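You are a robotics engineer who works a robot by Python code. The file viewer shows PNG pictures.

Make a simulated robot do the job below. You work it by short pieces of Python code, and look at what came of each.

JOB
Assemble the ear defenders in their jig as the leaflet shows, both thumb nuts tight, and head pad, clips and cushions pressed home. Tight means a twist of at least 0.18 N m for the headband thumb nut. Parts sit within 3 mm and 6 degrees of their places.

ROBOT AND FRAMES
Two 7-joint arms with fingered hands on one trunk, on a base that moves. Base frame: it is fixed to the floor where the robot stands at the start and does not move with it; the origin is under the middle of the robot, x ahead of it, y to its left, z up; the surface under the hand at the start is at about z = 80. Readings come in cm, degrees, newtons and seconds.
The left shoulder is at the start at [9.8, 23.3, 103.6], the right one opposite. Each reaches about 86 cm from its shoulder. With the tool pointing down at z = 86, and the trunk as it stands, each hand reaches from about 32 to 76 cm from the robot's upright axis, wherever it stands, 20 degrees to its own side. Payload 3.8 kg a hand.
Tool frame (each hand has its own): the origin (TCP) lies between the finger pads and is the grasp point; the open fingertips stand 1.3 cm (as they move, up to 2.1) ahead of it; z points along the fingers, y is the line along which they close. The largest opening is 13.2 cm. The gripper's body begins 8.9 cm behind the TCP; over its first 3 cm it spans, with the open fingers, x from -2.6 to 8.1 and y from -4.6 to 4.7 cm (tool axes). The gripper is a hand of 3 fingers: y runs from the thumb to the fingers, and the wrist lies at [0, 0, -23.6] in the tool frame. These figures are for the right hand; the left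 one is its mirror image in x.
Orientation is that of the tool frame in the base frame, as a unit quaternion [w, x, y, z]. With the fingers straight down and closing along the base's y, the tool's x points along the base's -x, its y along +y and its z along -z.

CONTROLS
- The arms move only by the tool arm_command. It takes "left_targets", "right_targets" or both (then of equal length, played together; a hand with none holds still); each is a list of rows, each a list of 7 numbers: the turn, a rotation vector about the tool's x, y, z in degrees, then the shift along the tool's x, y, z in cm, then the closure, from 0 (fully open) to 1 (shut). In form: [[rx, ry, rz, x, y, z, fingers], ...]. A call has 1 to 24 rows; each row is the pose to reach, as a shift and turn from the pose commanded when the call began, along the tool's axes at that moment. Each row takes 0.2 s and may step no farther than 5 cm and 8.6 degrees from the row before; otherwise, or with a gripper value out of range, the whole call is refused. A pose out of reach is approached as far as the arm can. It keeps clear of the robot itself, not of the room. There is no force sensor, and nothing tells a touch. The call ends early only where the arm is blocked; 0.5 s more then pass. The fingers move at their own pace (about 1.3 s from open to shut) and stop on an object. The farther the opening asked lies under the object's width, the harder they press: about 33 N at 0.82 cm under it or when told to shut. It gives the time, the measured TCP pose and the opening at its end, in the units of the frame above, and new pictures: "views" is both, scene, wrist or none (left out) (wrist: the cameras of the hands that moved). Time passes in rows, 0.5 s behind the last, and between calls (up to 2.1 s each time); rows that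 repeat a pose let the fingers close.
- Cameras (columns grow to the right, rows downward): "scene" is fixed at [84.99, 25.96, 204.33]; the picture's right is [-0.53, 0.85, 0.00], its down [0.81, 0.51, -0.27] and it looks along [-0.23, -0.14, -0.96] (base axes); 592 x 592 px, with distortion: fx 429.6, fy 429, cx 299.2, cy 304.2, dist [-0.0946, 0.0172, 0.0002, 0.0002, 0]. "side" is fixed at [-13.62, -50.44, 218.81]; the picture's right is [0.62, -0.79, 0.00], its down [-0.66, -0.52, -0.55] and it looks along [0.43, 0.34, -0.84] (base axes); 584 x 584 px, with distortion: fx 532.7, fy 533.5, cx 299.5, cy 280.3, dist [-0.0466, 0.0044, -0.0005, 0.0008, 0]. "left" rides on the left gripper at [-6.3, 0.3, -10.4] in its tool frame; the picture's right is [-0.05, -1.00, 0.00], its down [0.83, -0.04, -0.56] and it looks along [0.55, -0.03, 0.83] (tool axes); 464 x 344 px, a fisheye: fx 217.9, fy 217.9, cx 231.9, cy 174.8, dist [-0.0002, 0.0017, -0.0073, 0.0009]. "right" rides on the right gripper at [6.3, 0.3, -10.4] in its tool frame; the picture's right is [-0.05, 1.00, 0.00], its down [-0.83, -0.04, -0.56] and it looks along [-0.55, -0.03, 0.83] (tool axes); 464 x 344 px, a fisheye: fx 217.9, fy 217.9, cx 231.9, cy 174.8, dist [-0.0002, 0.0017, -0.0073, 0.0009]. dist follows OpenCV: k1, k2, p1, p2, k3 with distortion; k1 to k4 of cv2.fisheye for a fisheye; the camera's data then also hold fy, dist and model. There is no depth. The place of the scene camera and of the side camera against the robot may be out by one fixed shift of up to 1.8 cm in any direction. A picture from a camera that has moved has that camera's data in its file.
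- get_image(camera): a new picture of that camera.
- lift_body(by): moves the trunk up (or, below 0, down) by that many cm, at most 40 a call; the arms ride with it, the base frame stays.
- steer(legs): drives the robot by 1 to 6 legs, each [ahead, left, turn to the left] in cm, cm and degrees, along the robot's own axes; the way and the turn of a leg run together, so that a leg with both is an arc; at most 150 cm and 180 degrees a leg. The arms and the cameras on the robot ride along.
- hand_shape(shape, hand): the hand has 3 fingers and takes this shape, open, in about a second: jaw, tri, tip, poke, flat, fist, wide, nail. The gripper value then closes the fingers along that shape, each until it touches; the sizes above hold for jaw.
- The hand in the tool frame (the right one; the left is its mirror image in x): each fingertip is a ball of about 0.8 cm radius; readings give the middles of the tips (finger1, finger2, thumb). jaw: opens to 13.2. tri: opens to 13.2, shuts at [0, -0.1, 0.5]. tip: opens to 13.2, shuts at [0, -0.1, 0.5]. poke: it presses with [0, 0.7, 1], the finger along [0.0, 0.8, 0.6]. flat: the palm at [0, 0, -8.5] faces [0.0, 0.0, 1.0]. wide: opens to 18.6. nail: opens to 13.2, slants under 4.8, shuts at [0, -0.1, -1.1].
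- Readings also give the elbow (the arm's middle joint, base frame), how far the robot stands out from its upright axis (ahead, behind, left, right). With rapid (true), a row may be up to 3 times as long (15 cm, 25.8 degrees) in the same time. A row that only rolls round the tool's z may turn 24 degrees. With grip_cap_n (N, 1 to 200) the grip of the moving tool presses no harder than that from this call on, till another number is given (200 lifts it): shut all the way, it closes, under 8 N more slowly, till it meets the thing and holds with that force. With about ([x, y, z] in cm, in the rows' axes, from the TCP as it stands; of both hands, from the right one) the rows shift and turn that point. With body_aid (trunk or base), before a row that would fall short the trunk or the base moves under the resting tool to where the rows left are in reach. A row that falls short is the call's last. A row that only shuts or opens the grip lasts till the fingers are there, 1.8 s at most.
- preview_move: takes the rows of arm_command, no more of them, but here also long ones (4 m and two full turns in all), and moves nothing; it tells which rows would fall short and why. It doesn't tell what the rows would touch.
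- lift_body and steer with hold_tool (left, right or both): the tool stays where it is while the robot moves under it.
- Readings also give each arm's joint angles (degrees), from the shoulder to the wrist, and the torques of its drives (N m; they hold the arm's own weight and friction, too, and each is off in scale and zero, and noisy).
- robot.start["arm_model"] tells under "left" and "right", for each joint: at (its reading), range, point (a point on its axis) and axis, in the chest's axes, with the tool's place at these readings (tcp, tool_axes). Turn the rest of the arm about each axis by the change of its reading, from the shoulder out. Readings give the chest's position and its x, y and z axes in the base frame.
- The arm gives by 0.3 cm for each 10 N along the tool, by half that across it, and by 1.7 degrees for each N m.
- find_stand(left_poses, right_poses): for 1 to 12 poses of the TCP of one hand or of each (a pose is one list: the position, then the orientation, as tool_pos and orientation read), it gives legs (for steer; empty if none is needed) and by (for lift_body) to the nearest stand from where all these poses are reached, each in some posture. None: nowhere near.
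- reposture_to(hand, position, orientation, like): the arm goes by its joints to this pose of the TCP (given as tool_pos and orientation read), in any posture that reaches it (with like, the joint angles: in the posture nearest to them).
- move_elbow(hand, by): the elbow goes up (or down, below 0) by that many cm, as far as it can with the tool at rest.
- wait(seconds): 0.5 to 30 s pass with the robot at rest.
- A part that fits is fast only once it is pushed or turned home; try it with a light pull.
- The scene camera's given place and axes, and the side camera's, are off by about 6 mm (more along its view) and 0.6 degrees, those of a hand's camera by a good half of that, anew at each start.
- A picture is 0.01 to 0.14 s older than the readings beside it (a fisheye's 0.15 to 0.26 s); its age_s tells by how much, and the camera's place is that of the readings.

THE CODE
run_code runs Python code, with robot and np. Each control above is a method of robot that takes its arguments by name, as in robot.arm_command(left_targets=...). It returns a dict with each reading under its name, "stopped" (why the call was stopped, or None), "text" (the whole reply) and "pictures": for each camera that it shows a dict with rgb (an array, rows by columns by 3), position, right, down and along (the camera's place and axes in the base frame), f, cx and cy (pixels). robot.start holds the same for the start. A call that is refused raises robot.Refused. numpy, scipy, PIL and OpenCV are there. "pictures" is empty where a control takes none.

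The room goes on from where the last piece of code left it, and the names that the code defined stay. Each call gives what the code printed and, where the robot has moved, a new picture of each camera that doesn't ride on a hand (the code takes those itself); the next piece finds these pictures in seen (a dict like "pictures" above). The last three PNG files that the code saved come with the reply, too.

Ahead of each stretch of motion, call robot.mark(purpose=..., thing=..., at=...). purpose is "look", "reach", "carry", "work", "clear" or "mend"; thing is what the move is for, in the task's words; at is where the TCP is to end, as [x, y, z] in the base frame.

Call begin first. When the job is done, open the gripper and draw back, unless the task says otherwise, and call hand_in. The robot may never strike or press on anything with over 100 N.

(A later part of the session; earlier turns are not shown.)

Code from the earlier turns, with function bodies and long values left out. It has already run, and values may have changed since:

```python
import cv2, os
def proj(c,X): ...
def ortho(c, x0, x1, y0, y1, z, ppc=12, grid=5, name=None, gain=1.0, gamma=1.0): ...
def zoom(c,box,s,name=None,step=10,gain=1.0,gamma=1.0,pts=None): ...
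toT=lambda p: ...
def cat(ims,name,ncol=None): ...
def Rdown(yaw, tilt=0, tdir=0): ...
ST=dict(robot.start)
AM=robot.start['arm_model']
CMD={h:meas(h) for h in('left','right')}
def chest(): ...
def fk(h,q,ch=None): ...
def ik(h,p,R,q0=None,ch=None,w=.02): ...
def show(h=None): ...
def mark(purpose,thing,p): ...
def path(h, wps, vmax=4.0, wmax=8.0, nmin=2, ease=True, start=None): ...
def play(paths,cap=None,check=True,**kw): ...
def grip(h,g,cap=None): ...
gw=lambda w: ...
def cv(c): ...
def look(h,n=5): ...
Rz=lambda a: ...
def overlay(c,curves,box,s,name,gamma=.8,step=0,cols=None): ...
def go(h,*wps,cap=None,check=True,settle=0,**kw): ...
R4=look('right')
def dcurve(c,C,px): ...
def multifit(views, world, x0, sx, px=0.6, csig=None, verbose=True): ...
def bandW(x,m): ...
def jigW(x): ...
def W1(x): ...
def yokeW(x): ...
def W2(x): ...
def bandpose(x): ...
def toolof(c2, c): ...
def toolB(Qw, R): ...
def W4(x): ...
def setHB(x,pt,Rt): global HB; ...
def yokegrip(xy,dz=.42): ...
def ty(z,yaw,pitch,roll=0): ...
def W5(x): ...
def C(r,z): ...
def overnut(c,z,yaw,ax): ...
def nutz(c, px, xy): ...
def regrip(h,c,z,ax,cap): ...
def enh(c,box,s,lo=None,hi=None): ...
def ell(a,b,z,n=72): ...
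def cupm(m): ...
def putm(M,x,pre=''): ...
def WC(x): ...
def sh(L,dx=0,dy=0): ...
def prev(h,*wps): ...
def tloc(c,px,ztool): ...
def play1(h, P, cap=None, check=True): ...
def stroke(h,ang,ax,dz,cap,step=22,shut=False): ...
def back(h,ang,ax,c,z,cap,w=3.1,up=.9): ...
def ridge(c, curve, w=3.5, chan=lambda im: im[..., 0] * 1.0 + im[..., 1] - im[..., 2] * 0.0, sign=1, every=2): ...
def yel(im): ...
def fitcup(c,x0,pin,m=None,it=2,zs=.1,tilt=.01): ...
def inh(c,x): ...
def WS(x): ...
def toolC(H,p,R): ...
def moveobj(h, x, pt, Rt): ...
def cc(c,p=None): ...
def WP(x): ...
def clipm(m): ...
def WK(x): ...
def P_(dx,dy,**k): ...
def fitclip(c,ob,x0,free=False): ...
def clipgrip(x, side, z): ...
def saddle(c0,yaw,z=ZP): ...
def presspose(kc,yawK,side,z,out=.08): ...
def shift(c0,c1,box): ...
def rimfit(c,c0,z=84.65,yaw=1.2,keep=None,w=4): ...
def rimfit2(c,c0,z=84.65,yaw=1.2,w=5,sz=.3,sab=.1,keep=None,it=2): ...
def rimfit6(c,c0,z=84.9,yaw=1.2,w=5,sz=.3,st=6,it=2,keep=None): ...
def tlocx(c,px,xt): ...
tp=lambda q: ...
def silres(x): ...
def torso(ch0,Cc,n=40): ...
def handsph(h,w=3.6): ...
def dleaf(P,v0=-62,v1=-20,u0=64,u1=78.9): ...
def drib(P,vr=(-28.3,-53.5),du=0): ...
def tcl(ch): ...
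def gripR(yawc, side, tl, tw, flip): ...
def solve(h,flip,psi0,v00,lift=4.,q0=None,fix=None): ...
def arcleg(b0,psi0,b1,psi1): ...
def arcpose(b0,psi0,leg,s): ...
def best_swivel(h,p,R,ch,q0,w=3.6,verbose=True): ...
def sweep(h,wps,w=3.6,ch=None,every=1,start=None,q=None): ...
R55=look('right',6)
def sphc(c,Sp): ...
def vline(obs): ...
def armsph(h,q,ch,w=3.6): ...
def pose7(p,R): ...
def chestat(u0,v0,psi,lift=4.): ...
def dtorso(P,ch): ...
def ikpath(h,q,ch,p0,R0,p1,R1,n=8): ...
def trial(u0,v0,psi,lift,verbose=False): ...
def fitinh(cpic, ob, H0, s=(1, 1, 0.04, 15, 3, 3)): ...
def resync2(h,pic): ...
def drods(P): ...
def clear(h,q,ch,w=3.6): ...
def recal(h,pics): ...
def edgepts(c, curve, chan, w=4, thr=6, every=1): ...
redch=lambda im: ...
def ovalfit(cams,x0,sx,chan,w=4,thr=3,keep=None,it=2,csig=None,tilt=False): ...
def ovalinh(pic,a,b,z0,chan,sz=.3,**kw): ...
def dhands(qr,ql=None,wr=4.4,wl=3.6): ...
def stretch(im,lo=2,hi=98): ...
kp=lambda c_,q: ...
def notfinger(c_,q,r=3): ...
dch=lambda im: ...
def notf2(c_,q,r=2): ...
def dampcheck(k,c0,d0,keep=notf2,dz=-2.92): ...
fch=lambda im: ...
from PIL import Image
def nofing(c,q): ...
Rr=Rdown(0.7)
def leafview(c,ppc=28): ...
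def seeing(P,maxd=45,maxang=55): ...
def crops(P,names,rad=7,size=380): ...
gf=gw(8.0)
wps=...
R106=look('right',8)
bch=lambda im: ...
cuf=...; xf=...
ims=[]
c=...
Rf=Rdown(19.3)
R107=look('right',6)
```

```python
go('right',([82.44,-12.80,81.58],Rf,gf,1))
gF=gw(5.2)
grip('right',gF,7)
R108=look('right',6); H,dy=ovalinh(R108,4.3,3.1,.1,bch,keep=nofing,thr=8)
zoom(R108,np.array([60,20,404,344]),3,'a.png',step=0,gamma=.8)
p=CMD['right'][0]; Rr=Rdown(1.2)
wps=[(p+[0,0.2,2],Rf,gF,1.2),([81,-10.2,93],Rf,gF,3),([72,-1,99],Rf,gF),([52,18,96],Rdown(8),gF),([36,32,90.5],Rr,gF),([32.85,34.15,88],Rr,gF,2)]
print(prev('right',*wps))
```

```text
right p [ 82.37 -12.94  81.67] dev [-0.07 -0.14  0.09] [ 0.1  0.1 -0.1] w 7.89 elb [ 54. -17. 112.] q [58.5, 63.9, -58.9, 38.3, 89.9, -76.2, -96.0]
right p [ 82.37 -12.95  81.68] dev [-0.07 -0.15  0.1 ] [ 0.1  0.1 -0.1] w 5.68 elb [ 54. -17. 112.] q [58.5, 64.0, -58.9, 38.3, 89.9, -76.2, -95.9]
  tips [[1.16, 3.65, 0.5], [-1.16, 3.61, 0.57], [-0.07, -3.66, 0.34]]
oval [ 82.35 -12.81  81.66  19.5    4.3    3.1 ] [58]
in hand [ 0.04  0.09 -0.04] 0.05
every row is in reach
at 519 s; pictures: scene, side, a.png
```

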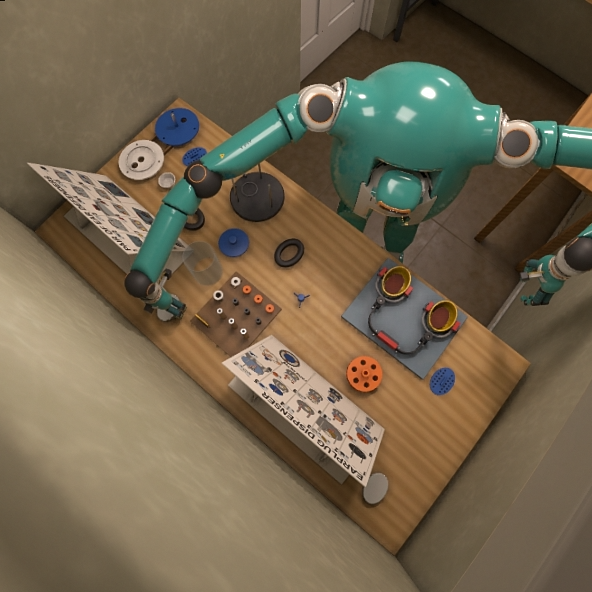

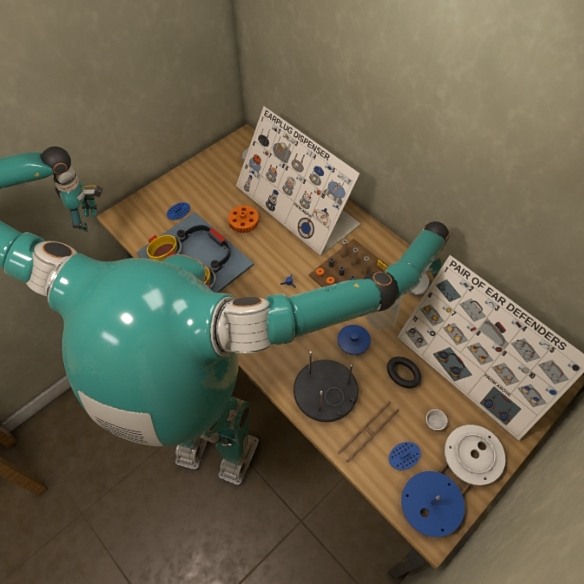

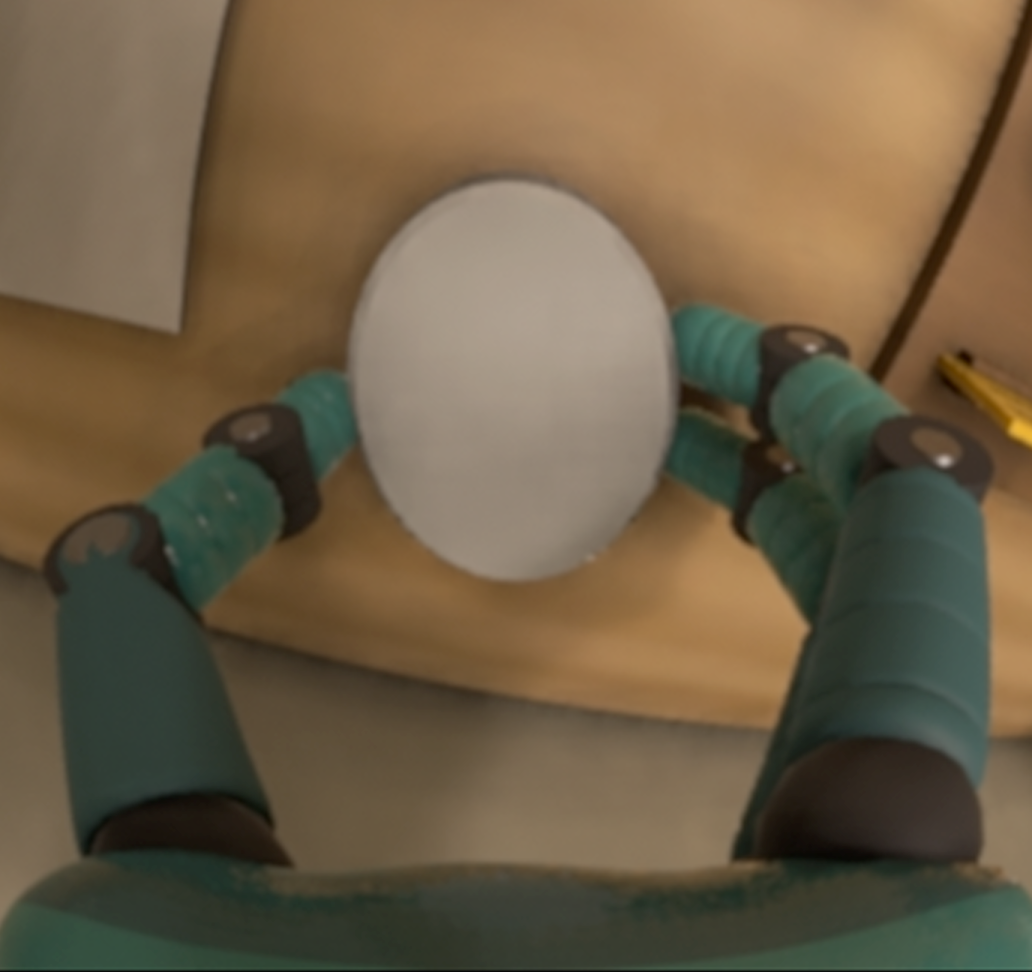

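```python
mark('carry','foam',[32.85,34.15,86.3])
wps[-1]=([32.85,34.15,87.4],Rr,gF,2)
go('right',*wps,settle=1)
R109=look('right',8); H,dy=ovalinh(R109,4.3,3.1,0,bch,keep=nofing,thr=8); c=cv(R109)
x_,cu,pts=rimfit2(c,[32.86,34.17],z=84.9,sz=.1,sab=.01); print(x_.round(2),len(pts))
print(R109['tool'][0],R109['cmd'][0],R109['read'][0])
overlay(c,[cu],np.array([100,20,364,264]),4,'a.png',gamma=.8)
```

```text
right p [32.69 34.14 87.43] dev [-0.16 -0.01  0.03] [0.4 0.1 0.2] w 5.6 elb [ 51.  11. 110.] q [78.2, 17.6, -73.6, 107.6, 73.3, -93.8, 41.2]
oval [33.08 34.15 87.32  0.25  4.3   3.1 ] [56]
in hand [-0.02  0.03  0.08] -0.91
[32.99 34.13 84.9   1.06  4.82  3.62] 7
[33.05982009 34.12715383 87.39982661] [32.85 34.15 87.4 ] [32.6850633  34.14193371 87.43      ]
at 525 s; pictures: scene, side, a.png
```

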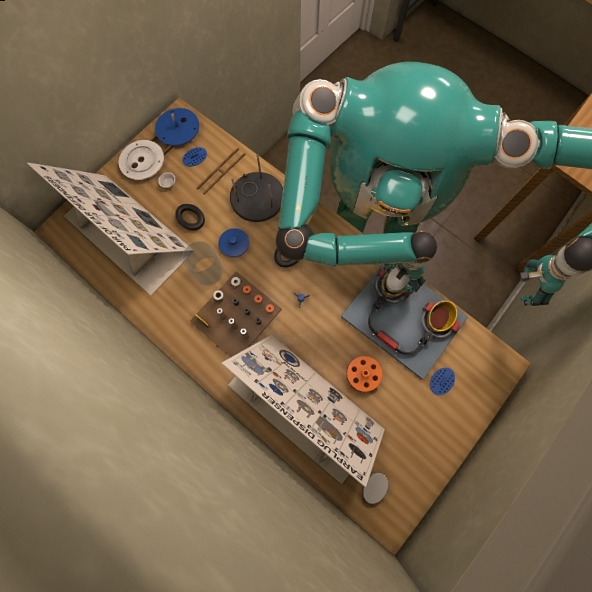

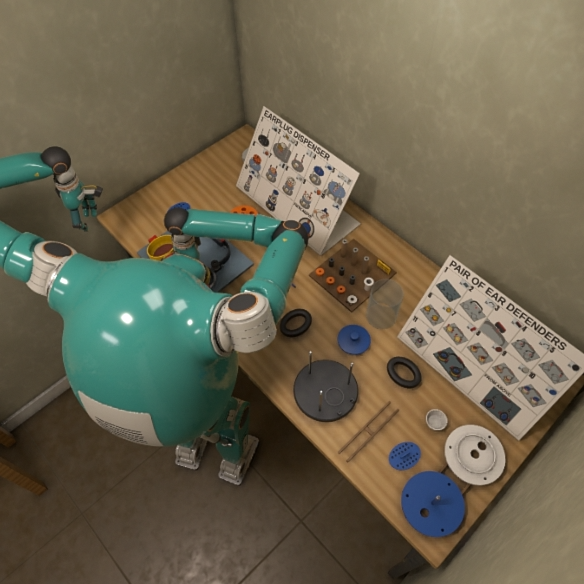

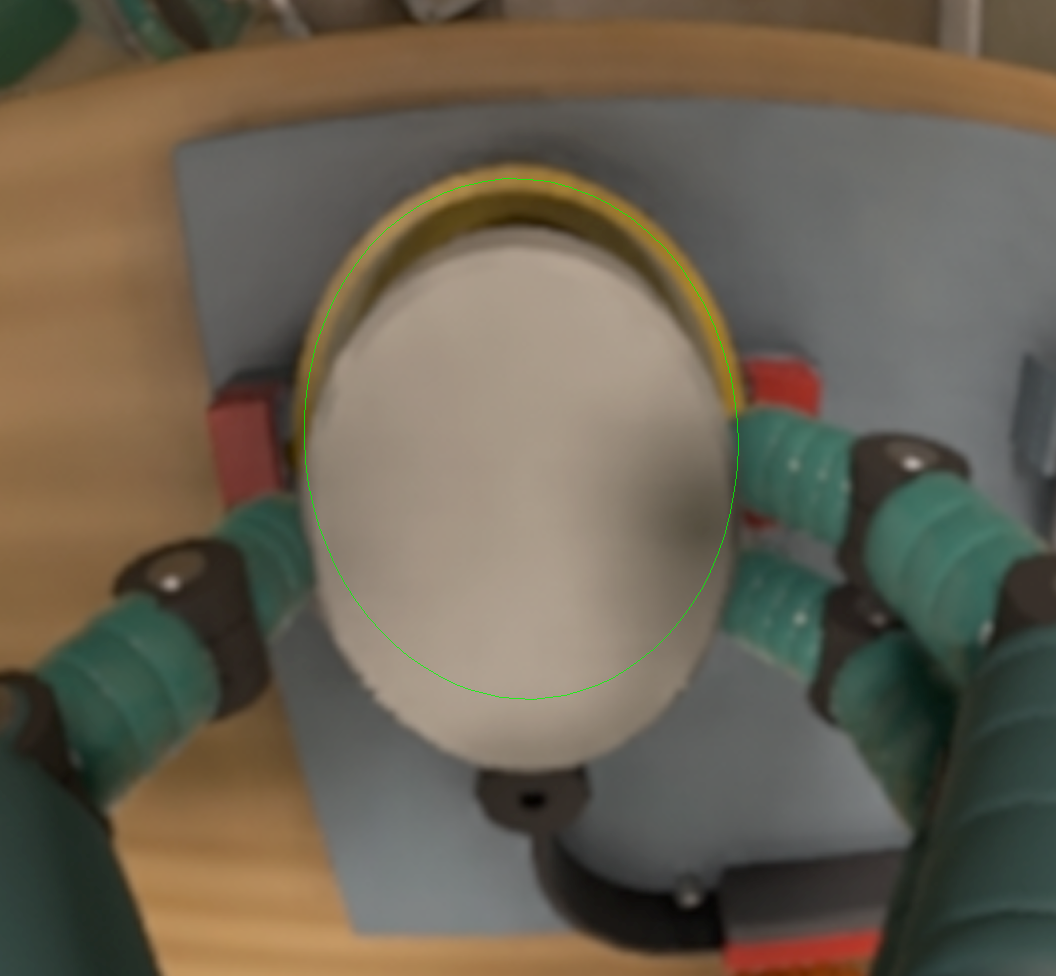

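```python
Rr=Rdown(1.8)
go('right',([32.80,34.14,86.33],Rr,gF,.6),settle=1)
R110=look('right',8); H,dy=ovalinh(R110,4.3,3.1,0,bch,sz=.05,keep=nofing,thr=8); c=cv(R110)
def rimfit3(c,c0,z=84.9,yaw=1.2,w=4,keep=None,sz=.05,minr=110):
    x=np.r_[c0,z,yaw]; im=c['rgb'].astype(float); wf=lambda x:dict(rim=ell(4.82,3.62,0)@Rz(x[3]).T+x[:3]); x00=x.copy()
    for i in range(3):
        pts=ridge(c,wf(x)['rim'],w=w if i==0 else 3,every=1); px=lambda q:im[int(round(q[1])),int(round(q[0]))]
        pts=[q for q in pts if px(q)[0]>minr and px(q)[2]<.62*px(q)[0] and px(q)[1]>.68*px(q)[0] and (keep is None or keep(q))]
        x=multifit([(c,[('rim',q) for q in pts])],wf,x00,[1,1,sz,1],csig=[[1e-3]*6],verbose=False)[0]
    return x,wf(x)['rim'],pts
x_,cu,pts=rimfit3(c,[32.86,34.17]); print(x_.round(2),len(pts))
print(R110['tool'][0],R110['cmd'][0],R110['read'][0])
overlay(c,[cu],np.array([100,20,364,264]),4,'a.png',gamma=.8)
```

```text
right p [32.86 34.07 86.43] dev [ 0.06 -0.07  0.1 ] [0.1 0.2 0.3] w 5.6 elb [ 51.  10. 110.] q [77.5, 17.4, -74.6, 107.1, 72.2, -92.9, 40.5]
oval [32.72 34.22 86.47  0.62  4.3   3.1 ] [56]
in hand [0.   0.05 0.  ] -1.06
[32.78 34.23 84.91  1.11] 25
[32.72514307 34.17950715 86.47461493] [32.8  34.14 86.33] [32.85761054 34.06559598 86.43      ]
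at 526 s; pictures: scene, side, a.png
```

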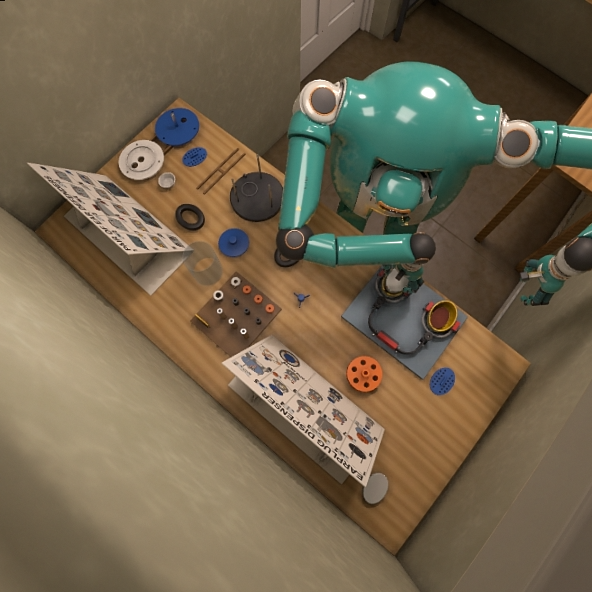

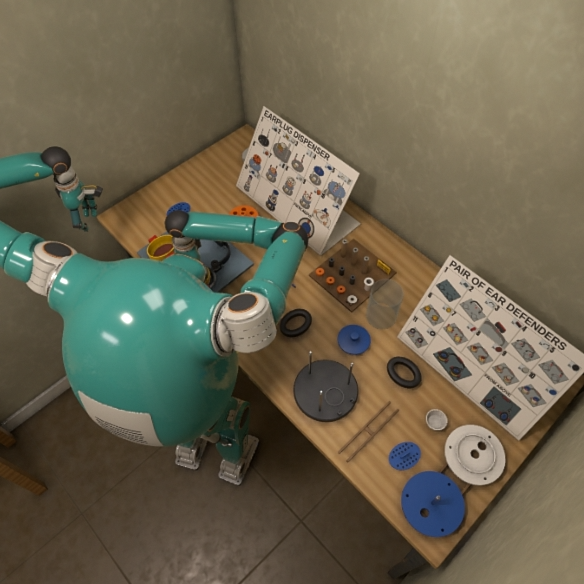

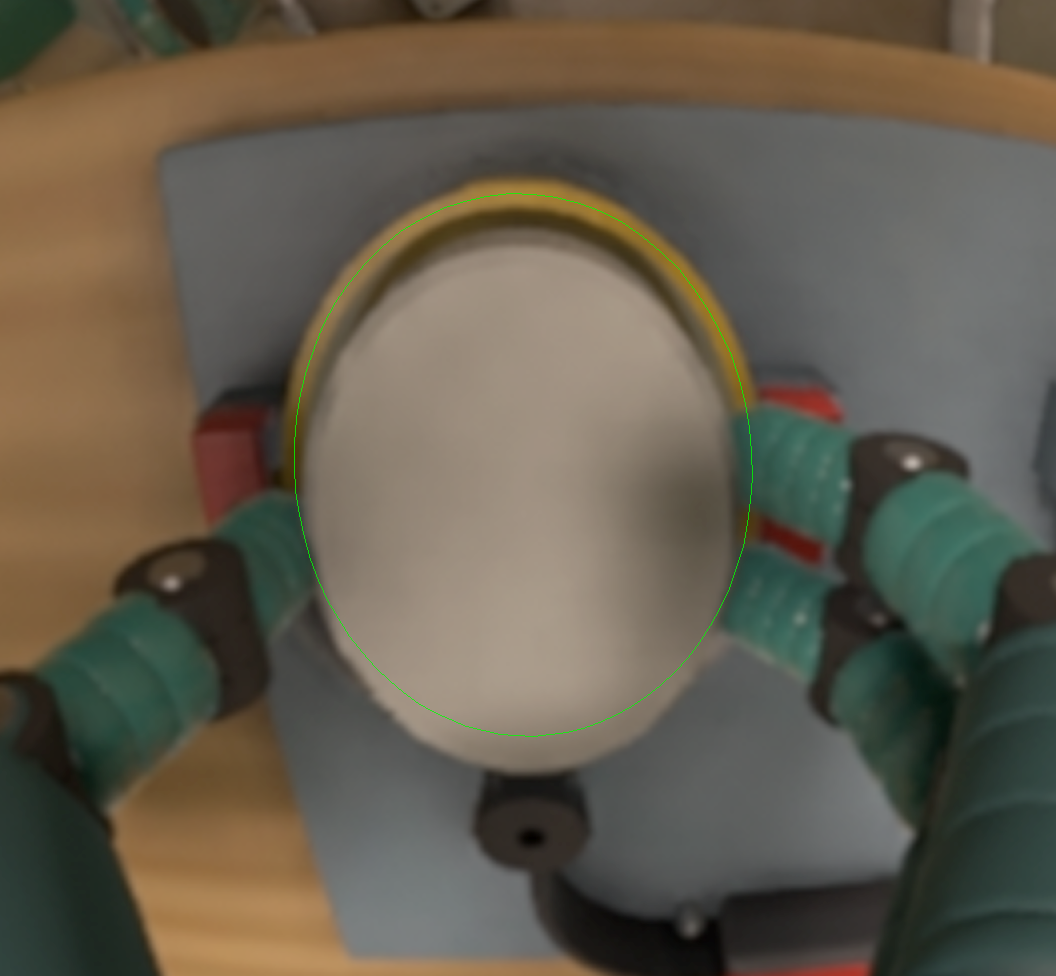

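```python
grip('right',gw(7.4))
R111=look('right',8); c=cv(R111)
x_,cu,pts=rimfit3(c,[32.86,34.17]); print(x_.round(2),len(pts))
xf,cuf=ovalfit([c],np.r_[x_[:2],84.2,1,4.3,3.1],[1,1,1,10,.001,.001],bch,w=6,thr=8,keep=nofing,it=3); print((xf[:4]-x_).round(2))
box=np.array([140,40,320,230])
cat([overlay(c,[cu,cuf],box,4,None,gamma=.7),zoom(c,box,4,None,step=0,gamma=.7)],'a.png')
```

```text
right p [32.83 34.03 86.44] dev [ 0.03 -0.11  0.11] [0.2 0.2 0.3] w 7.28 elb [ 51.  10. 110.] q [77.4, 17.4, -74.6, 107.2, 72.2, -93.0, 40.5]
  tips [[1.19, 4.49, 0.54], [-1.15, 4.41, 0.48], [-0.04, -4.65, 0.36]]
[32.78 34.2  85.01  0.99] 67
oval [33.06 34.19 83.35  0.9   4.3   3.1 ] [64]
[ 0.29 -0.   -1.66 -0.09]
at 527 s; pictures: scene, side, a.png
```

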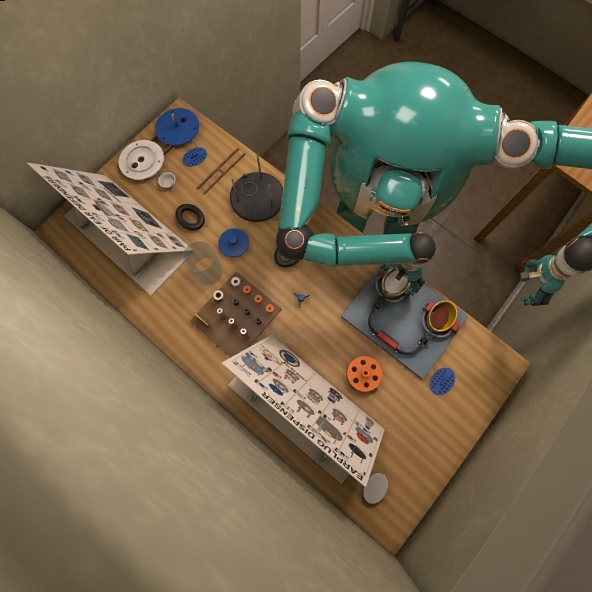

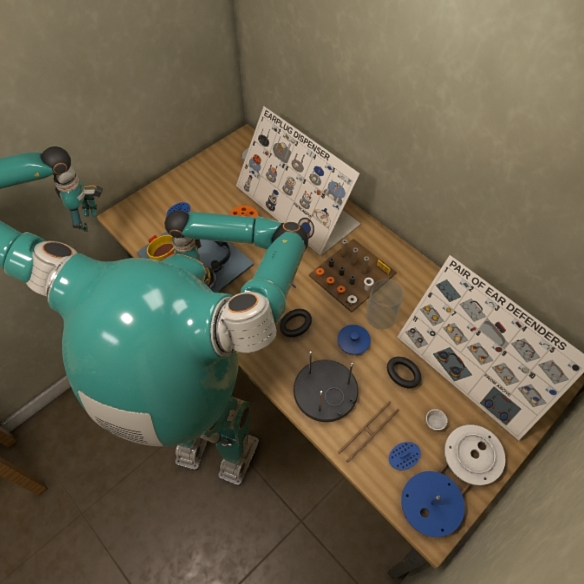

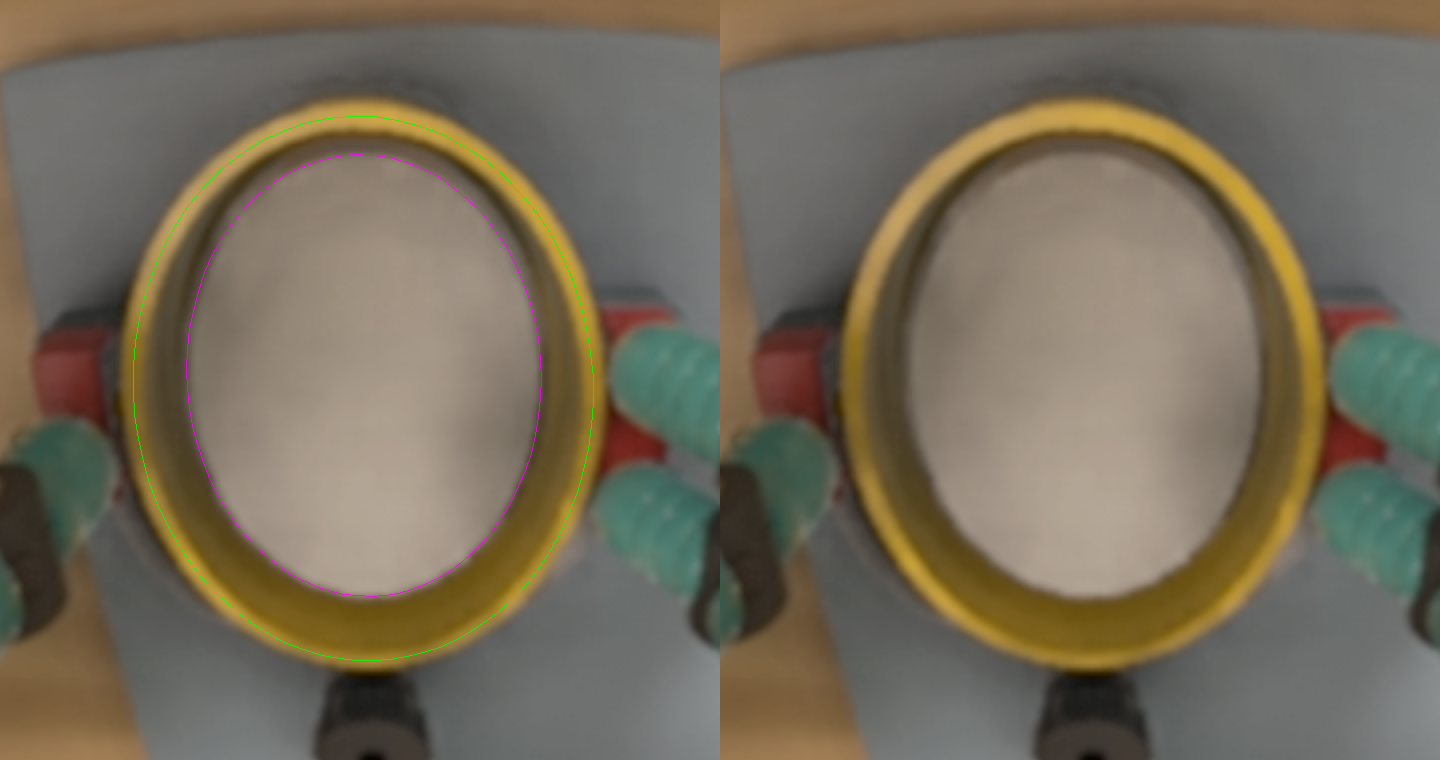

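```python
box=np.array([150,50,310,230])
def enh(k,box,s=4,lo=70,hi=180):
    im=np.array(zoom(k,box,s,None,step=0)).astype(float)[...,2]; return Image.fromarray(np.clip((im-lo)/(hi-lo)*255,0,255).astype(np.uint8)).convert('RGB')
cat([enh(R110,box,lo=60,hi=150),enh(R111,box,lo=30,hi=150)],'a.png')
# profiles along the long and short axes
for k,z in ((R110,86.4),(R111,83.6)):
    c=cv(k); cen=np.array([32.78,34.2,z]); Rq=Rz(1)
    for ax,L in ((0,4.3),(1,3.1)):
        for sg in(-1,1):
            s=np.arange(L-.7,L+.45,.1); P=cen+np.outer(sg*s,Rq[:,ax]); uv=proj(c,P).astype(np.float32)
            print(z,ax,sg,cv2.remap(c['rgb'][...,2].astype(np.float32),uv[None,:,0],uv[None,:,1],cv2.INTER_CUBIC)[0].round(0))
```

```text
86.4 0 -1 [108. 108. 109. 110. 110. 106. 105.  91.  63.  56.  22.  13.]
86.4 0 1 [89. 85. 82. 79. 77. 76. 71. 53. 28. 11. 11. 12.]
86.4 1 -1 [87. 85. 83. 81. 81. 75. 48. 35. 38. 39. 44. 44.]
86.4 1 1 [55. 54. 54. 55. 56. 57. 50. 37. 36. 40. 43. 45.]
83.6 0 -1 [79. 77. 75. 74. 69. 50. 35. 27. 14. 33. 45. 45.]
83.6 0 1 [118. 117. 116. 116. 116. 116. 115.  98.  63.  29.  12.   6.]
83.6 1 -1 [75. 73. 71. 70. 68. 65. 54. 38. 24. 21. 20. 20.]
83.6 1 1 [76. 74. 73. 72. 71. 67. 48. 23. 22. 23. 20. 21.]
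at 527 s; pictures: a.png
```

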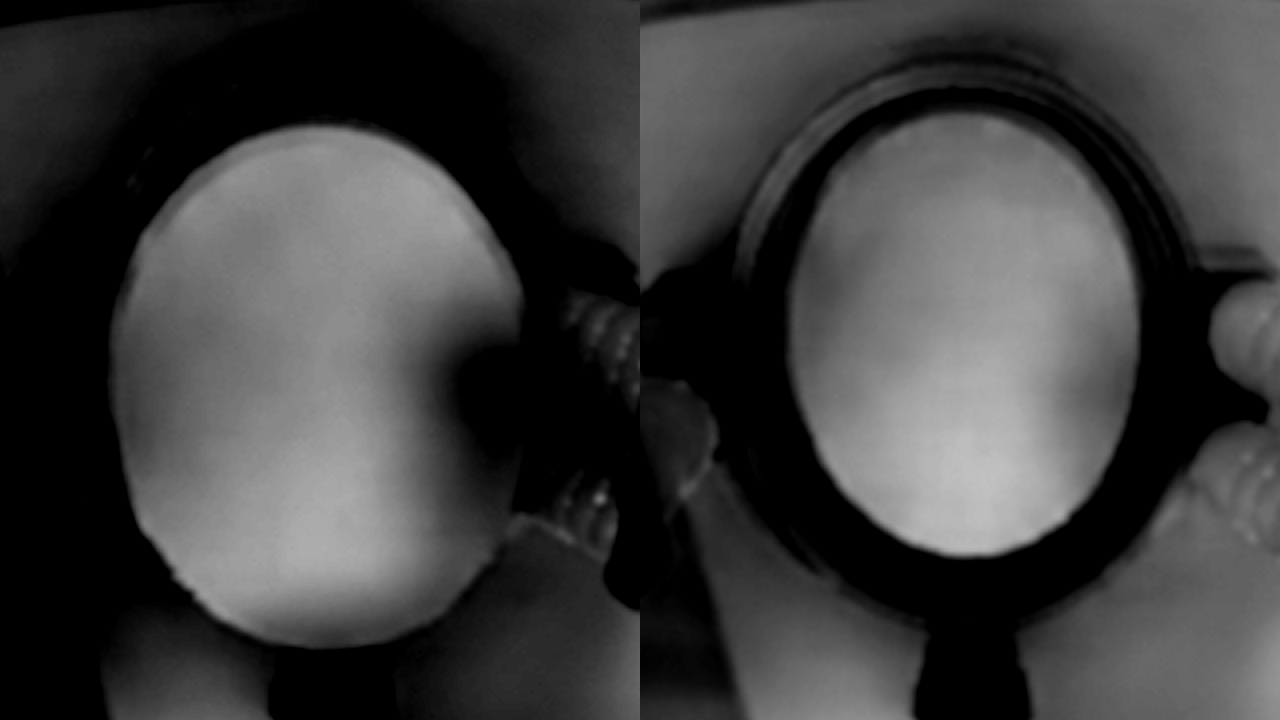

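```python
Sn=look('scene',12); Dn=look('side',12)
cS=cv(Sn)
xf2,cu2=ovalfit([cS],np.r_[82.5,66,81.6,0,4.3,3.1],[2,2,.001,40,.001,.001],bch,w=4,thr=6,it=3)
gch=lambda im:im[...,2]-im[...,0]
xg1,cg1=ovalfit([cS],np.r_[46.8,62.7,80.35,0,4.4,3.2],[2,2,.001,40,.3,.3],gch,w=4,thr=6,it=3)
xg2,cg2=ovalfit([cS],np.r_[39.7,-43.5,80.35,-12,4.4,3.2],[2,2,.001,40,.3,.3],gch,w=4,thr=6,it=3)
ortho(cS,20,95,10,85,81.0,ppc=13,name='a.png',gamma=.8)
```

```text
oval [82.23 65.59 81.6  10.52  4.3   3.1 ] [72]
oval [46.71 62.74 80.35 -1.69  4.44  3.25] [73]
oval [ 39.64 -43.65  80.35 -15.67   4.41   3.31] [73]
at 527 s; pictures: a.png
```

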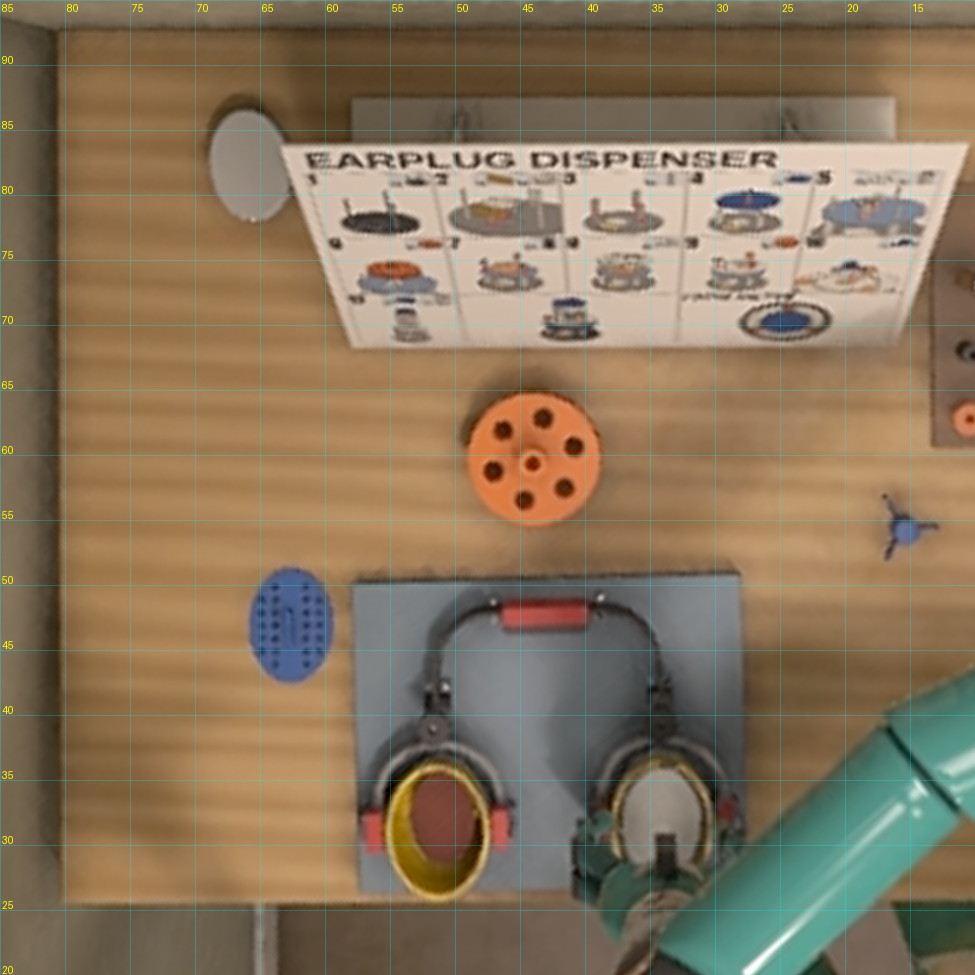

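```python
pF=np.array([82.2,65.6,81.65])
ql=np.array(ST['left_joint angles'],float)
out=[]
for psi in (-45,-35,-25,-15,-5):
  for v0 in (28,34,40,46):
    for u0 in (6,8,10,12,14):
        ch=chestat(u0,v0,psi,3.8); t_=tcl(ch)[0]
        if not 2.8<t_<5.2: continue
        for yaw in (10.5,190.5):
            q,e,pts=ik('left',pF,Rdown(yaw),np.array([60,70,-50,45,-90,78,-20. if yaw<90 else 100]),ch)
            if e<.1:
                cl=clear('left',q,ch,8); print(psi,u0,v0,yaw,round(t_,1),q.round(0),pts[3].round(0),pts[1].round(0),{k:round(float(v),1) for k,v in cl.items() if k in('leaf2','wall','side')})
```

```text
-45 10 28 10.5 3.7 [ 19.  87. -41.  43. -69.  68. -79.] [ 54.  63. 115.] [ 28.  45. 118.] {'leaf2': 3.5, 'wall': 2.6, 'side': 8.6}
-45 10 28 190.5 3.7 [ 21.  88. -46.  43. -66.  67. 100.] [ 54.  63. 116.] [ 28.  45. 118.] {'leaf2': 3.5, 'wall': 6.9, 'side': 9.1}
-45 10 34 10.5 3.7 [ 24.  89. -46.  53. -71.  66. -68.] [ 55.  68. 117.] [ 28.  51. 118.] {'leaf2': 3.5, 'wall': 2.6, 'side': 7.3}
-45 10 34 190.5 3.7 [ 26.  90. -51.  54. -68.  64. 112.] [ 55.  68. 117.] [ 28.  51. 118.] {'leaf2': 3.5, 'wall': 6.9, 'side': 7.6}
-45 10 40 10.5 3.7 [ 30.  88. -49.  60. -76.  66. -58.] [ 56.  73. 117.] [ 28.  56. 118.] {'leaf2': 3.5, 'wall': 2.6, 'side': 2.9}
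-45 10 40 190.5 3.7 [ 32.  88. -53.  60. -74.  65. 122.] [ 56.  73. 117.] [ 28.  56. 118.] {'leaf2': 3.5, 'wall': 6.9, 'side': 3.1}
-45 10 46 10.5 3.7 [ 36.  84. -51.  63. -82.  69. -50.] [ 57.  77. 116.] [ 28.  62. 119.] {'leaf2': 3.5, 'wall': 2.6, 'side': -0.9}
-45 10 46 190.5 3.7 [ 38.  85. -53.  63. -81.  68. 130.] [ 57.  77. 116.] [ 28.  62. 119.] {'leaf2': 3.5, 'wall': 6.9, 'side': -0.8}
-35 10 28 10.5 4.5 [ 46.  72. -48.  27. -86.  76. -83.] [ 54.  61. 112.] [ 25.  47. 119.] {'leaf2': 3.5, 'wall': 2.6, 'side': 8.6}
-35 10 28 190.5 4.5 [ 46.  72. -49.  27. -85.  76.  97.] [ 54.  61. 112.] [ 25.  47. 119.] {'leaf2': 3.5, 'wall': 6.9, 'side': 9.1}
-35 10 34 10.5 4.5 [ 46.  74. -50.  41. -87.  75. -70.] [ 53.  67. 113.] [ 25.  53. 119.] {'leaf2': 3.5, 'wall': 2.6, 'side': 8.0}
-35 10 34 190.5 4.5 [ 46.  74. -51.  41. -87.  75. 110.] [ 53.  67. 113.] [ 25.  53. 119.] {'leaf2': 3.5, 'wall': 6.9, 'side': 8.0}
-35 10 40 10.5 4.5 [ 49.  72. -52.  48. -90.  75. -61.] [ 54.  72. 113.] [ 25.  59. 119.] {'leaf2': 3.5, 'wall': 2.6, 'side': 3.6}
-35 10 40 190.5 4.5 [ 49.  72. -52.  48. -89.  75. 119.] [ 54.  72. 113.] [ 25.  59. 119.] {'leaf2': 3.5, 'wall': 6.9, 'side': 3.6}
-35 10 46 10.5 4.5 [ 54.  68. -54.  50. -92.  76. -54.] [ 55.  76. 112.] [ 25.  65. 119.] {'leaf2': 3.5, 'wall': 2.6, 'side': 0.3}
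-35 10 46 190.5 4.5 [ 53.  68. -54.  50. -93.  76. 126.] [ 55.  76. 112.] [ 25.  65. 119.] {'leaf2': 3.5, 'wall': 6.9, 'side': 0.3}
-25 12 28 10.5 3.2 [ 63.  57. -55.  13. -93.  77. -88.] [ 54.  58. 112.] [ 24.  49. 119.] {'leaf2': 3.5, 'wall': 2.6, 'side': 8.6}
-25 12 28 190.5 3.2 [ 63.  57. -54.  12. -93.  77.  91.] [ 54.  58. 112.] [ 24.  49. 119.] {'leaf2': 3.5, 'wall': 7.0, 'side': 9.1}
-25 12 34 10.5 3.2 [ 60.  61. -55.  34. -94.  77. -72.] [ 53.  67. 112.] [ 24.  55. 119.] {'leaf2': 3.5, 'wall': 2.6, 'side': 8.6}
-25 12 34 190.5 3.2 [ 59.  61. -55.  34. -94.  78. 108.] [ 53.  67. 112.] [ 24.  55. 119.] {'leaf2': 3.5, 'wall': 6.9, 'side': 8.7}
-25 10 40 10.5 5.2 [ 68.  50. -58.  19. -96.  78. -74.] [ 53.  65. 112.] [ 22.  61. 119.] {'leaf2': 3.5, 'wall': 2.6, 'side': 8.6}
-25 10 40 190.5 5.2 [ 68.  50. -57.  19. -97.  78. 106.] [ 53.  65. 112.] [ 22.  61. 119.] {'leaf2': 3.5, 'wall': 6.9, 'side': 9.1}
-25 12 40 10.5 3.2 [ 61.  59. -57.  40. -95.  78. -62.] [ 54.  71. 112.] [ 24.  61. 119.] {'leaf2': 3.5, 'wall': 2.6, 'side': 4.3}
-25 12 40 190.5 3.2 [ 61.  59. -56.  40. -96.  78. 117.] [ 54.  71. 112.] [ 24.  61. 119.] {'leaf2': 3.5, 'wall': 6.9, 'side': 4.3}
-25 10 46 10.5 5.2 [ 70.  46. -59.  23. -97.  78. -66.] [ 53.  69. 112.] [ 22.  67. 119.] {'leaf2': 3.5, 'wall': 2.6, 'side': 6.2}
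-25 10 46 190.5 5.2 [ 70.  46. -58.  22. -98.  78. 114.] [ 53.  69. 112.] [ 22.  67. 119.] {'leaf2': 3.5, 'wall': 6.9, 'side': 6.2}
-25 12 46 10.5 3.2 [ 64.  54. -59.  42. -97.  78. -56.] [ 54.  74. 112.] [ 24.  67. 119.] {'leaf2': 3.5, 'wall': 2.6, 'side': 1.3}
-25 12 46 190.5 3.2 [ 64.  54. -57.  42. -98.  79. 124.] [ 54.  74. 111.] [ 24.  67. 119.] {'leaf2': 3.5, 'wall': 6.9, 'side': 1.3}
at 527 s; pictures: none, as the robot has not moved
```

```python
def marg(h,q):
    rg=np.array(AM[h]['range']); return np.minimum(q-rg[:,0],rg[:,1]-q)
tasks=[('left',[32.6,50.85,85],1.2,[70,70,-60,110,-80,85,-30]),('left',[46.7,62.7,81.5],-1.7,[70,70,-60,90,-80,80,-30]),
       ('right',[32.8,34.2,85],1.2,[78,18,-74,107,72,-93,41]),('right',[32.6,50.85,86],1.2,[90,0,-78,68,85,-84,20]),
       ('right',[39.6,-43.65,81.5],-15.7,[55,125,-120,110,95,-30,-70]),('right',[45,3.5,82],0,[70,80,-78,130,88,-72,0]),('right',[56.5,-29,82],-90,[60,110,-90,110,95,-50,30])]
for psi in (8,15,22,29):
  for v0 in (6,11,16):
    for u0 in (4,6,8,10,12):
        ch=chestat(u0,v0,psi,3.8); t_=tcl(ch)[0]
        if not 3<t_<5.1: continue
        s=''
        for h,p,yaw,q0 in tasks:
            q,e,pts=ik(h,np.array(p,float),Rdown(yaw),np.array(q0,float),ch); m=marg(h,q); cl=clear(h,q,ch,6)
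            s+=' | %s m%d(j%d) t%.0f s%.0f'%('ok' if e<.1 else 'NO',m.min(),m.argmin()+1,cl['torso'],cl['side'])
        print(psi,u0,v0,round(t_,1),s)
```

```text
8 12 6 3.8  | ok m15(j4) t26 s14 | ok m48(j6) t37 s12 | ok m7(j2) t9 s41 | NO m0(j2) t10 s32 | ok m26(j4) t32 s12 | ok m26(j4) t10 s37 | ok m40(j4) t35 s17
8 12 11 3.8  | ok m8(j4) t22 s9 | ok m49(j6) t37 s9 | ok m16(j2) t9 s41 | NO m0(j2) t10 s29 | ok m32(j2) t36 s16 | ok m20(j4) t10 s37 | ok m44(j4) t37 s21
8 12 16 3.8  | ok m4(j4) t18 s5 | ok m45(j4) t36 s5 | ok m24(j2) t5 s41 | NO m0(j2) t10 s25 | ok m33(j2) t39 s16 | ok m16(j4) t12 s37 | ok m50(j4) t38 s25
15 12 6 3.6  | ok m20(j4) t27 s14 | ok m43(j6) t36 s12 | ok m13(j2) t11 s41 | NO m0(j2) t10 s30 | ok m23(j4) t31 s14 | ok m20(j4) t10 s37 | ok m34(j4) t34 s17
15 12 11 3.6  | ok m14(j4) t23 s9 | ok m44(j6) t36 s11 | ok m22(j2) t9 s41 | NO m0(j2) t10 s27 | ok m25(j2) t36 s16 | ok m15(j4) t10 s37 | ok m39(j4) t37 s21
15 12 16 3.6  | ok m9(j4) t19 s5 | ok m43(j6) t35 s6 | ok m23(j6) t5 s41 | ok m0(j2) t9 s24 | ok m24(j3) t39 s16 | ok m10(j4) t11 s37 | ok m45(j4) t38 s25
22 12 6 3.3  | ok m26(j4) t27 s15 | ok m40(j6) t34 s12 | ok m20(j2) t13 s41 | NO m0(j2) t10 s28 | ok m19(j2) t31 s16 | ok m15(j4) t10 s38 | ok m30(j4) t34 s18
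22 12 11 3.3  | ok m19(j4) t23 s10 | ok m41(j6) t34 s12 | ok m24(j6) t9 s41 | NO m0(j2) t10 s25 | ok m19(j2) t35 s16 | ok m9(j4) t10 s38 | ok m34(j4) t37 s22
22 12 16 3.3  | ok m15(j4) t19 s6 | ok m40(j6) t34 s8 | ok m23(j6) t6 s41 | ok m9(j2) t13 s24 | ok m9(j3) t38 s16 | ok m5(j4) t11 s38 | ok m37(j2) t39 s27
29 10 6 4.9  | ok m35(j4) t29 s16 | ok m38(j6) t30 s12 | ok m25(j6) t15 s41 | NO m0(j2) t10 s27 | ok m16(j2) t31 s16 | ok m12(j4) t11 s38 | ok m30(j4) t35 s21
29 10 11 4.9  | ok m29(j4) t25 s12 | ok m39(j6) t31 s12 | ok m24(j6) t11 s41 | ok m4(j2) t11 s24 | ok m8(j3) t35 s16 | ok m7(j4) t11 s38 | ok m33(j2) t38 s25
29 10 16 4.9  | ok m25(j4) t21 s8 | ok m39(j6) t31 s11 | ok m23(j6) t7 s41 | ok m18(j2) t16 s24 | ok m0(j3) t37 s16 | ok m3(j4) t12 s39 | ok m32(j2) t39 s29
at 527 s; pictures: none, as the robot has not moved
```

```python
def base():
    return toT(np.r_[ST['robot x, y, heading'][:2],0]), ST['robot x, y, heading'][2]+8.14
def walkcheck(legs,ql,qr,wl=8,wr=7,n=6):
    b,ps=base(); ch0=chest(); off=Rz(-ps)@(ch0[0]-b); Rc=Rz(-ps)@ch0[1]
    for leg in legs:
        for s in np.linspace(0,1,n+1)[1:]:
            b1,p1=arcpose(b,ps,leg,s); ch=(b1+Rz(p1)@off,Rz(p1)@Rc)
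            cl=clear('left',ql,ch,wl); cr=clear('right',qr,ch,wr)
            print(b1[:2].round(1),round(p1),'torso',np.round(tcl(ch)[:2],1),'L',fk('left',ql,ch)[0].round(0),{k:round(float(v),1) for k,v in cl.items() if v<12 and k!='torso'},'R',fk('right',qr,ch)[0].round(0),{k:round(float(v),1) for k,v in cr.items() if v<12 and k!='torso'})
        b,ps=b1,p1
    return ch
wl_=[([37,55,98],Rdown(60),gw(8))]; wr_=[(CMD['right'][0]+[0,0,3],Rr,gw(7.4),2),([36,27,96],Rdown(10),gw(5))]
ql=sweep('left',wl_,w=8,every=3); qr=sweep('right',wr_,w=7,every=2); print(dhands(qr,ql,7,8))
b0,ps0=base(); leg=arcleg(b0,ps0,[10.3,32],-33); print(leg)
chB=walkcheck([leg],ql,qr)
```

```text
[18.7 61.7 99.9] [  63.  107.  -57.  131.  -77.   79. -118.] 0.0 el [-11.  65. 129.] {'leaf1': 84.1, 'leaf2': 48.8, 'rods': 59.7, 'wall': 67.2, 'side': 10.3, 'torso': 23.5}
[22.8 60.2 99.5] [ 67.  97. -57. 128. -80.  84. -89.] 0.0 el [ -6.  67. 126.] {'leaf1': 81.4, 'leaf2': 46.2, 'rods': 59.7, 'wall': 62.0, 'side': 8.4, 'torso': 22.5}
[26.9 58.7 99.1] [ 71.  87. -59. 124. -83.  87. -61.] 0.0 el [ -1.  68. 124.] {'leaf1': 79.6, 'leaf2': 43.0, 'rods': 59.7, 'wall': 57.7, 'side': 7.5, 'torso': 23.4}
[31.  57.2 98.6] [ 74.  79. -61. 119. -85.  89. -35.] 0.0 el [  3.  69. 122.] {'leaf1': 78.8, 'leaf2': 38.5, 'rods': 59.7, 'wall': 54.5, 'side': 7.4, 'torso': 26.0}
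[35.  55.7 98.2] [ 77.  71. -63. 113. -87.  91. -11.] 0.0 el [  8.  68. 121.] {'leaf1': 76.9, 'leaf2': 33.4, 'rods': 59.7, 'wall': 51.8, 'side': 8.0, 'torso': 28.8}
[32.8 34.1 87.2] [ 78.  18. -74. 108.  73. -93.  41.] 0.0 el [ 51.  10. 110.] {'leaf1': 35.0, 'leaf2': 24.2, 'rods': 18.9, 'wall': 36.6, 'side': 40.4, 'torso': 7.3}
[33.  33.7 90.7] [ 81.  19. -71. 110.  77. -96.  40.] 0.0 el [ 51.  10. 112.] {'leaf1': 35.3, 'leaf2': 24.7, 'rods': 19.8, 'wall': 36.0, 'side': 40.8, 'torso': 6.8}
[35.3 28.6 94.9] [ 81.  29. -65. 121.  83. -99.  36.] 0.0 el [ 54.   6. 114.] {'leaf1': 31.2, 'leaf2': 24.7, 'rods': 19.7, 'wall': 33.3, 'side': 45.8, 'torso': 5.1}
16.694703876118226
[-1.074630267898376, 18.440295185147423, -62.04]
[ 9.3 17.2] 19 torso [ 5.8 25.3] L [42. 52. 98.] {'side': 6.9} R [36. 25. 96.] {}
[ 8.4 20.1] 8 torso [ 7.  29.1] L [47. 49. 98.] {'side': 6.9} R [37. 23. 96.] {}
[ 8.1 23.2] -2 torso [ 7.4 32.6] L [52. 44. 98.] {'side': 8.4} R [36. 21. 96.] {}
[ 8.3 26.2] -12 torso [ 7.  35.9] L [55. 39. 98.] {'side': 10.9} R [36. 19. 96.] {}
[ 9.  29.2] -23 torso [ 5.9 38.9] L [57. 34. 98.] {} R [35. 17. 96.] {}
[10.3 32. ] -33 torso [ 4.  41.5] L [58. 28. 98.] {} R [33. 16. 96.] {}
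at 527 s; pictures: none, as the robot has not moved
```

```python
wr_=[(CMD['right'][0]+[0,0,3],Rr,gw(7.4),2),([39,26,96],Rdown(5),gw(5))]
mark('clear','foam',[39,26,96])
play({'left':path('left',wl_),'right':path('right',wr_)}); show()
L103=look('left',8)
ql=np.array(ST['left_joint angles']); qr=np.array(ST['right_joint angles'])
chB=walkcheck([leg],ql,qr)
Image.fromarray(L103['rgb'].astype(np.uint8)).resize((1160,860),Image.LANCZOS).save('a.png')
```

```text
left p [36.85 55.29 98.1 ] dev [-0.15  0.29  0.1 ] [ 0.5 -0.4  0.1] w 7.92 elb [ 10.  67. 121.] q [77.9, 67.5, -62.6, 110.0, -87.9, 91.2, 0.1]
right p [39.17 25.95 95.84] dev [ 0.17 -0.05 -0.16] [0.2 0.2 0.3] w 5.02 elb [ 55.   1. 115.] q [80.3, 37.2, -62.9, 122.9, 85.9, -99.1, 34.5]
base [10.7 14.4] 20.9 chest [  8.9  13.6 118.6] [0.9287, 0.3549, -0.1078] [-48.4, -0.3] t 530.8
[ 9.3 17.2] 19 torso [ 5.8 25.3] L [42. 53. 98.] {'side': 6.8} R [39. 24. 96.] {}
[ 8.4 20.1] 8 torso [ 7.  29.1] L [47. 49. 98.] {'side': 6.7} R [39. 21. 96.] {}
[ 8.1 23.2] -2 torso [ 7.4 32.6] L [52. 45. 98.] {'side': 8.1} R [38. 19. 96.] {}
[ 8.3 26.2] -12 torso [ 7.  35.9] L [55. 39. 98.] {'side': 10.6} R [37. 16. 96.] {}
[ 9.  29.2] -23 torso [ 5.9 38.9] L [57. 34. 98.] {} R [36. 14. 96.] {}
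[10.3 32. ] -33 torso [ 4.  41.5] L [59. 28. 98.] {} R [34. 12. 96.] {}
at 531 s; pictures: scene, side, a.png
```

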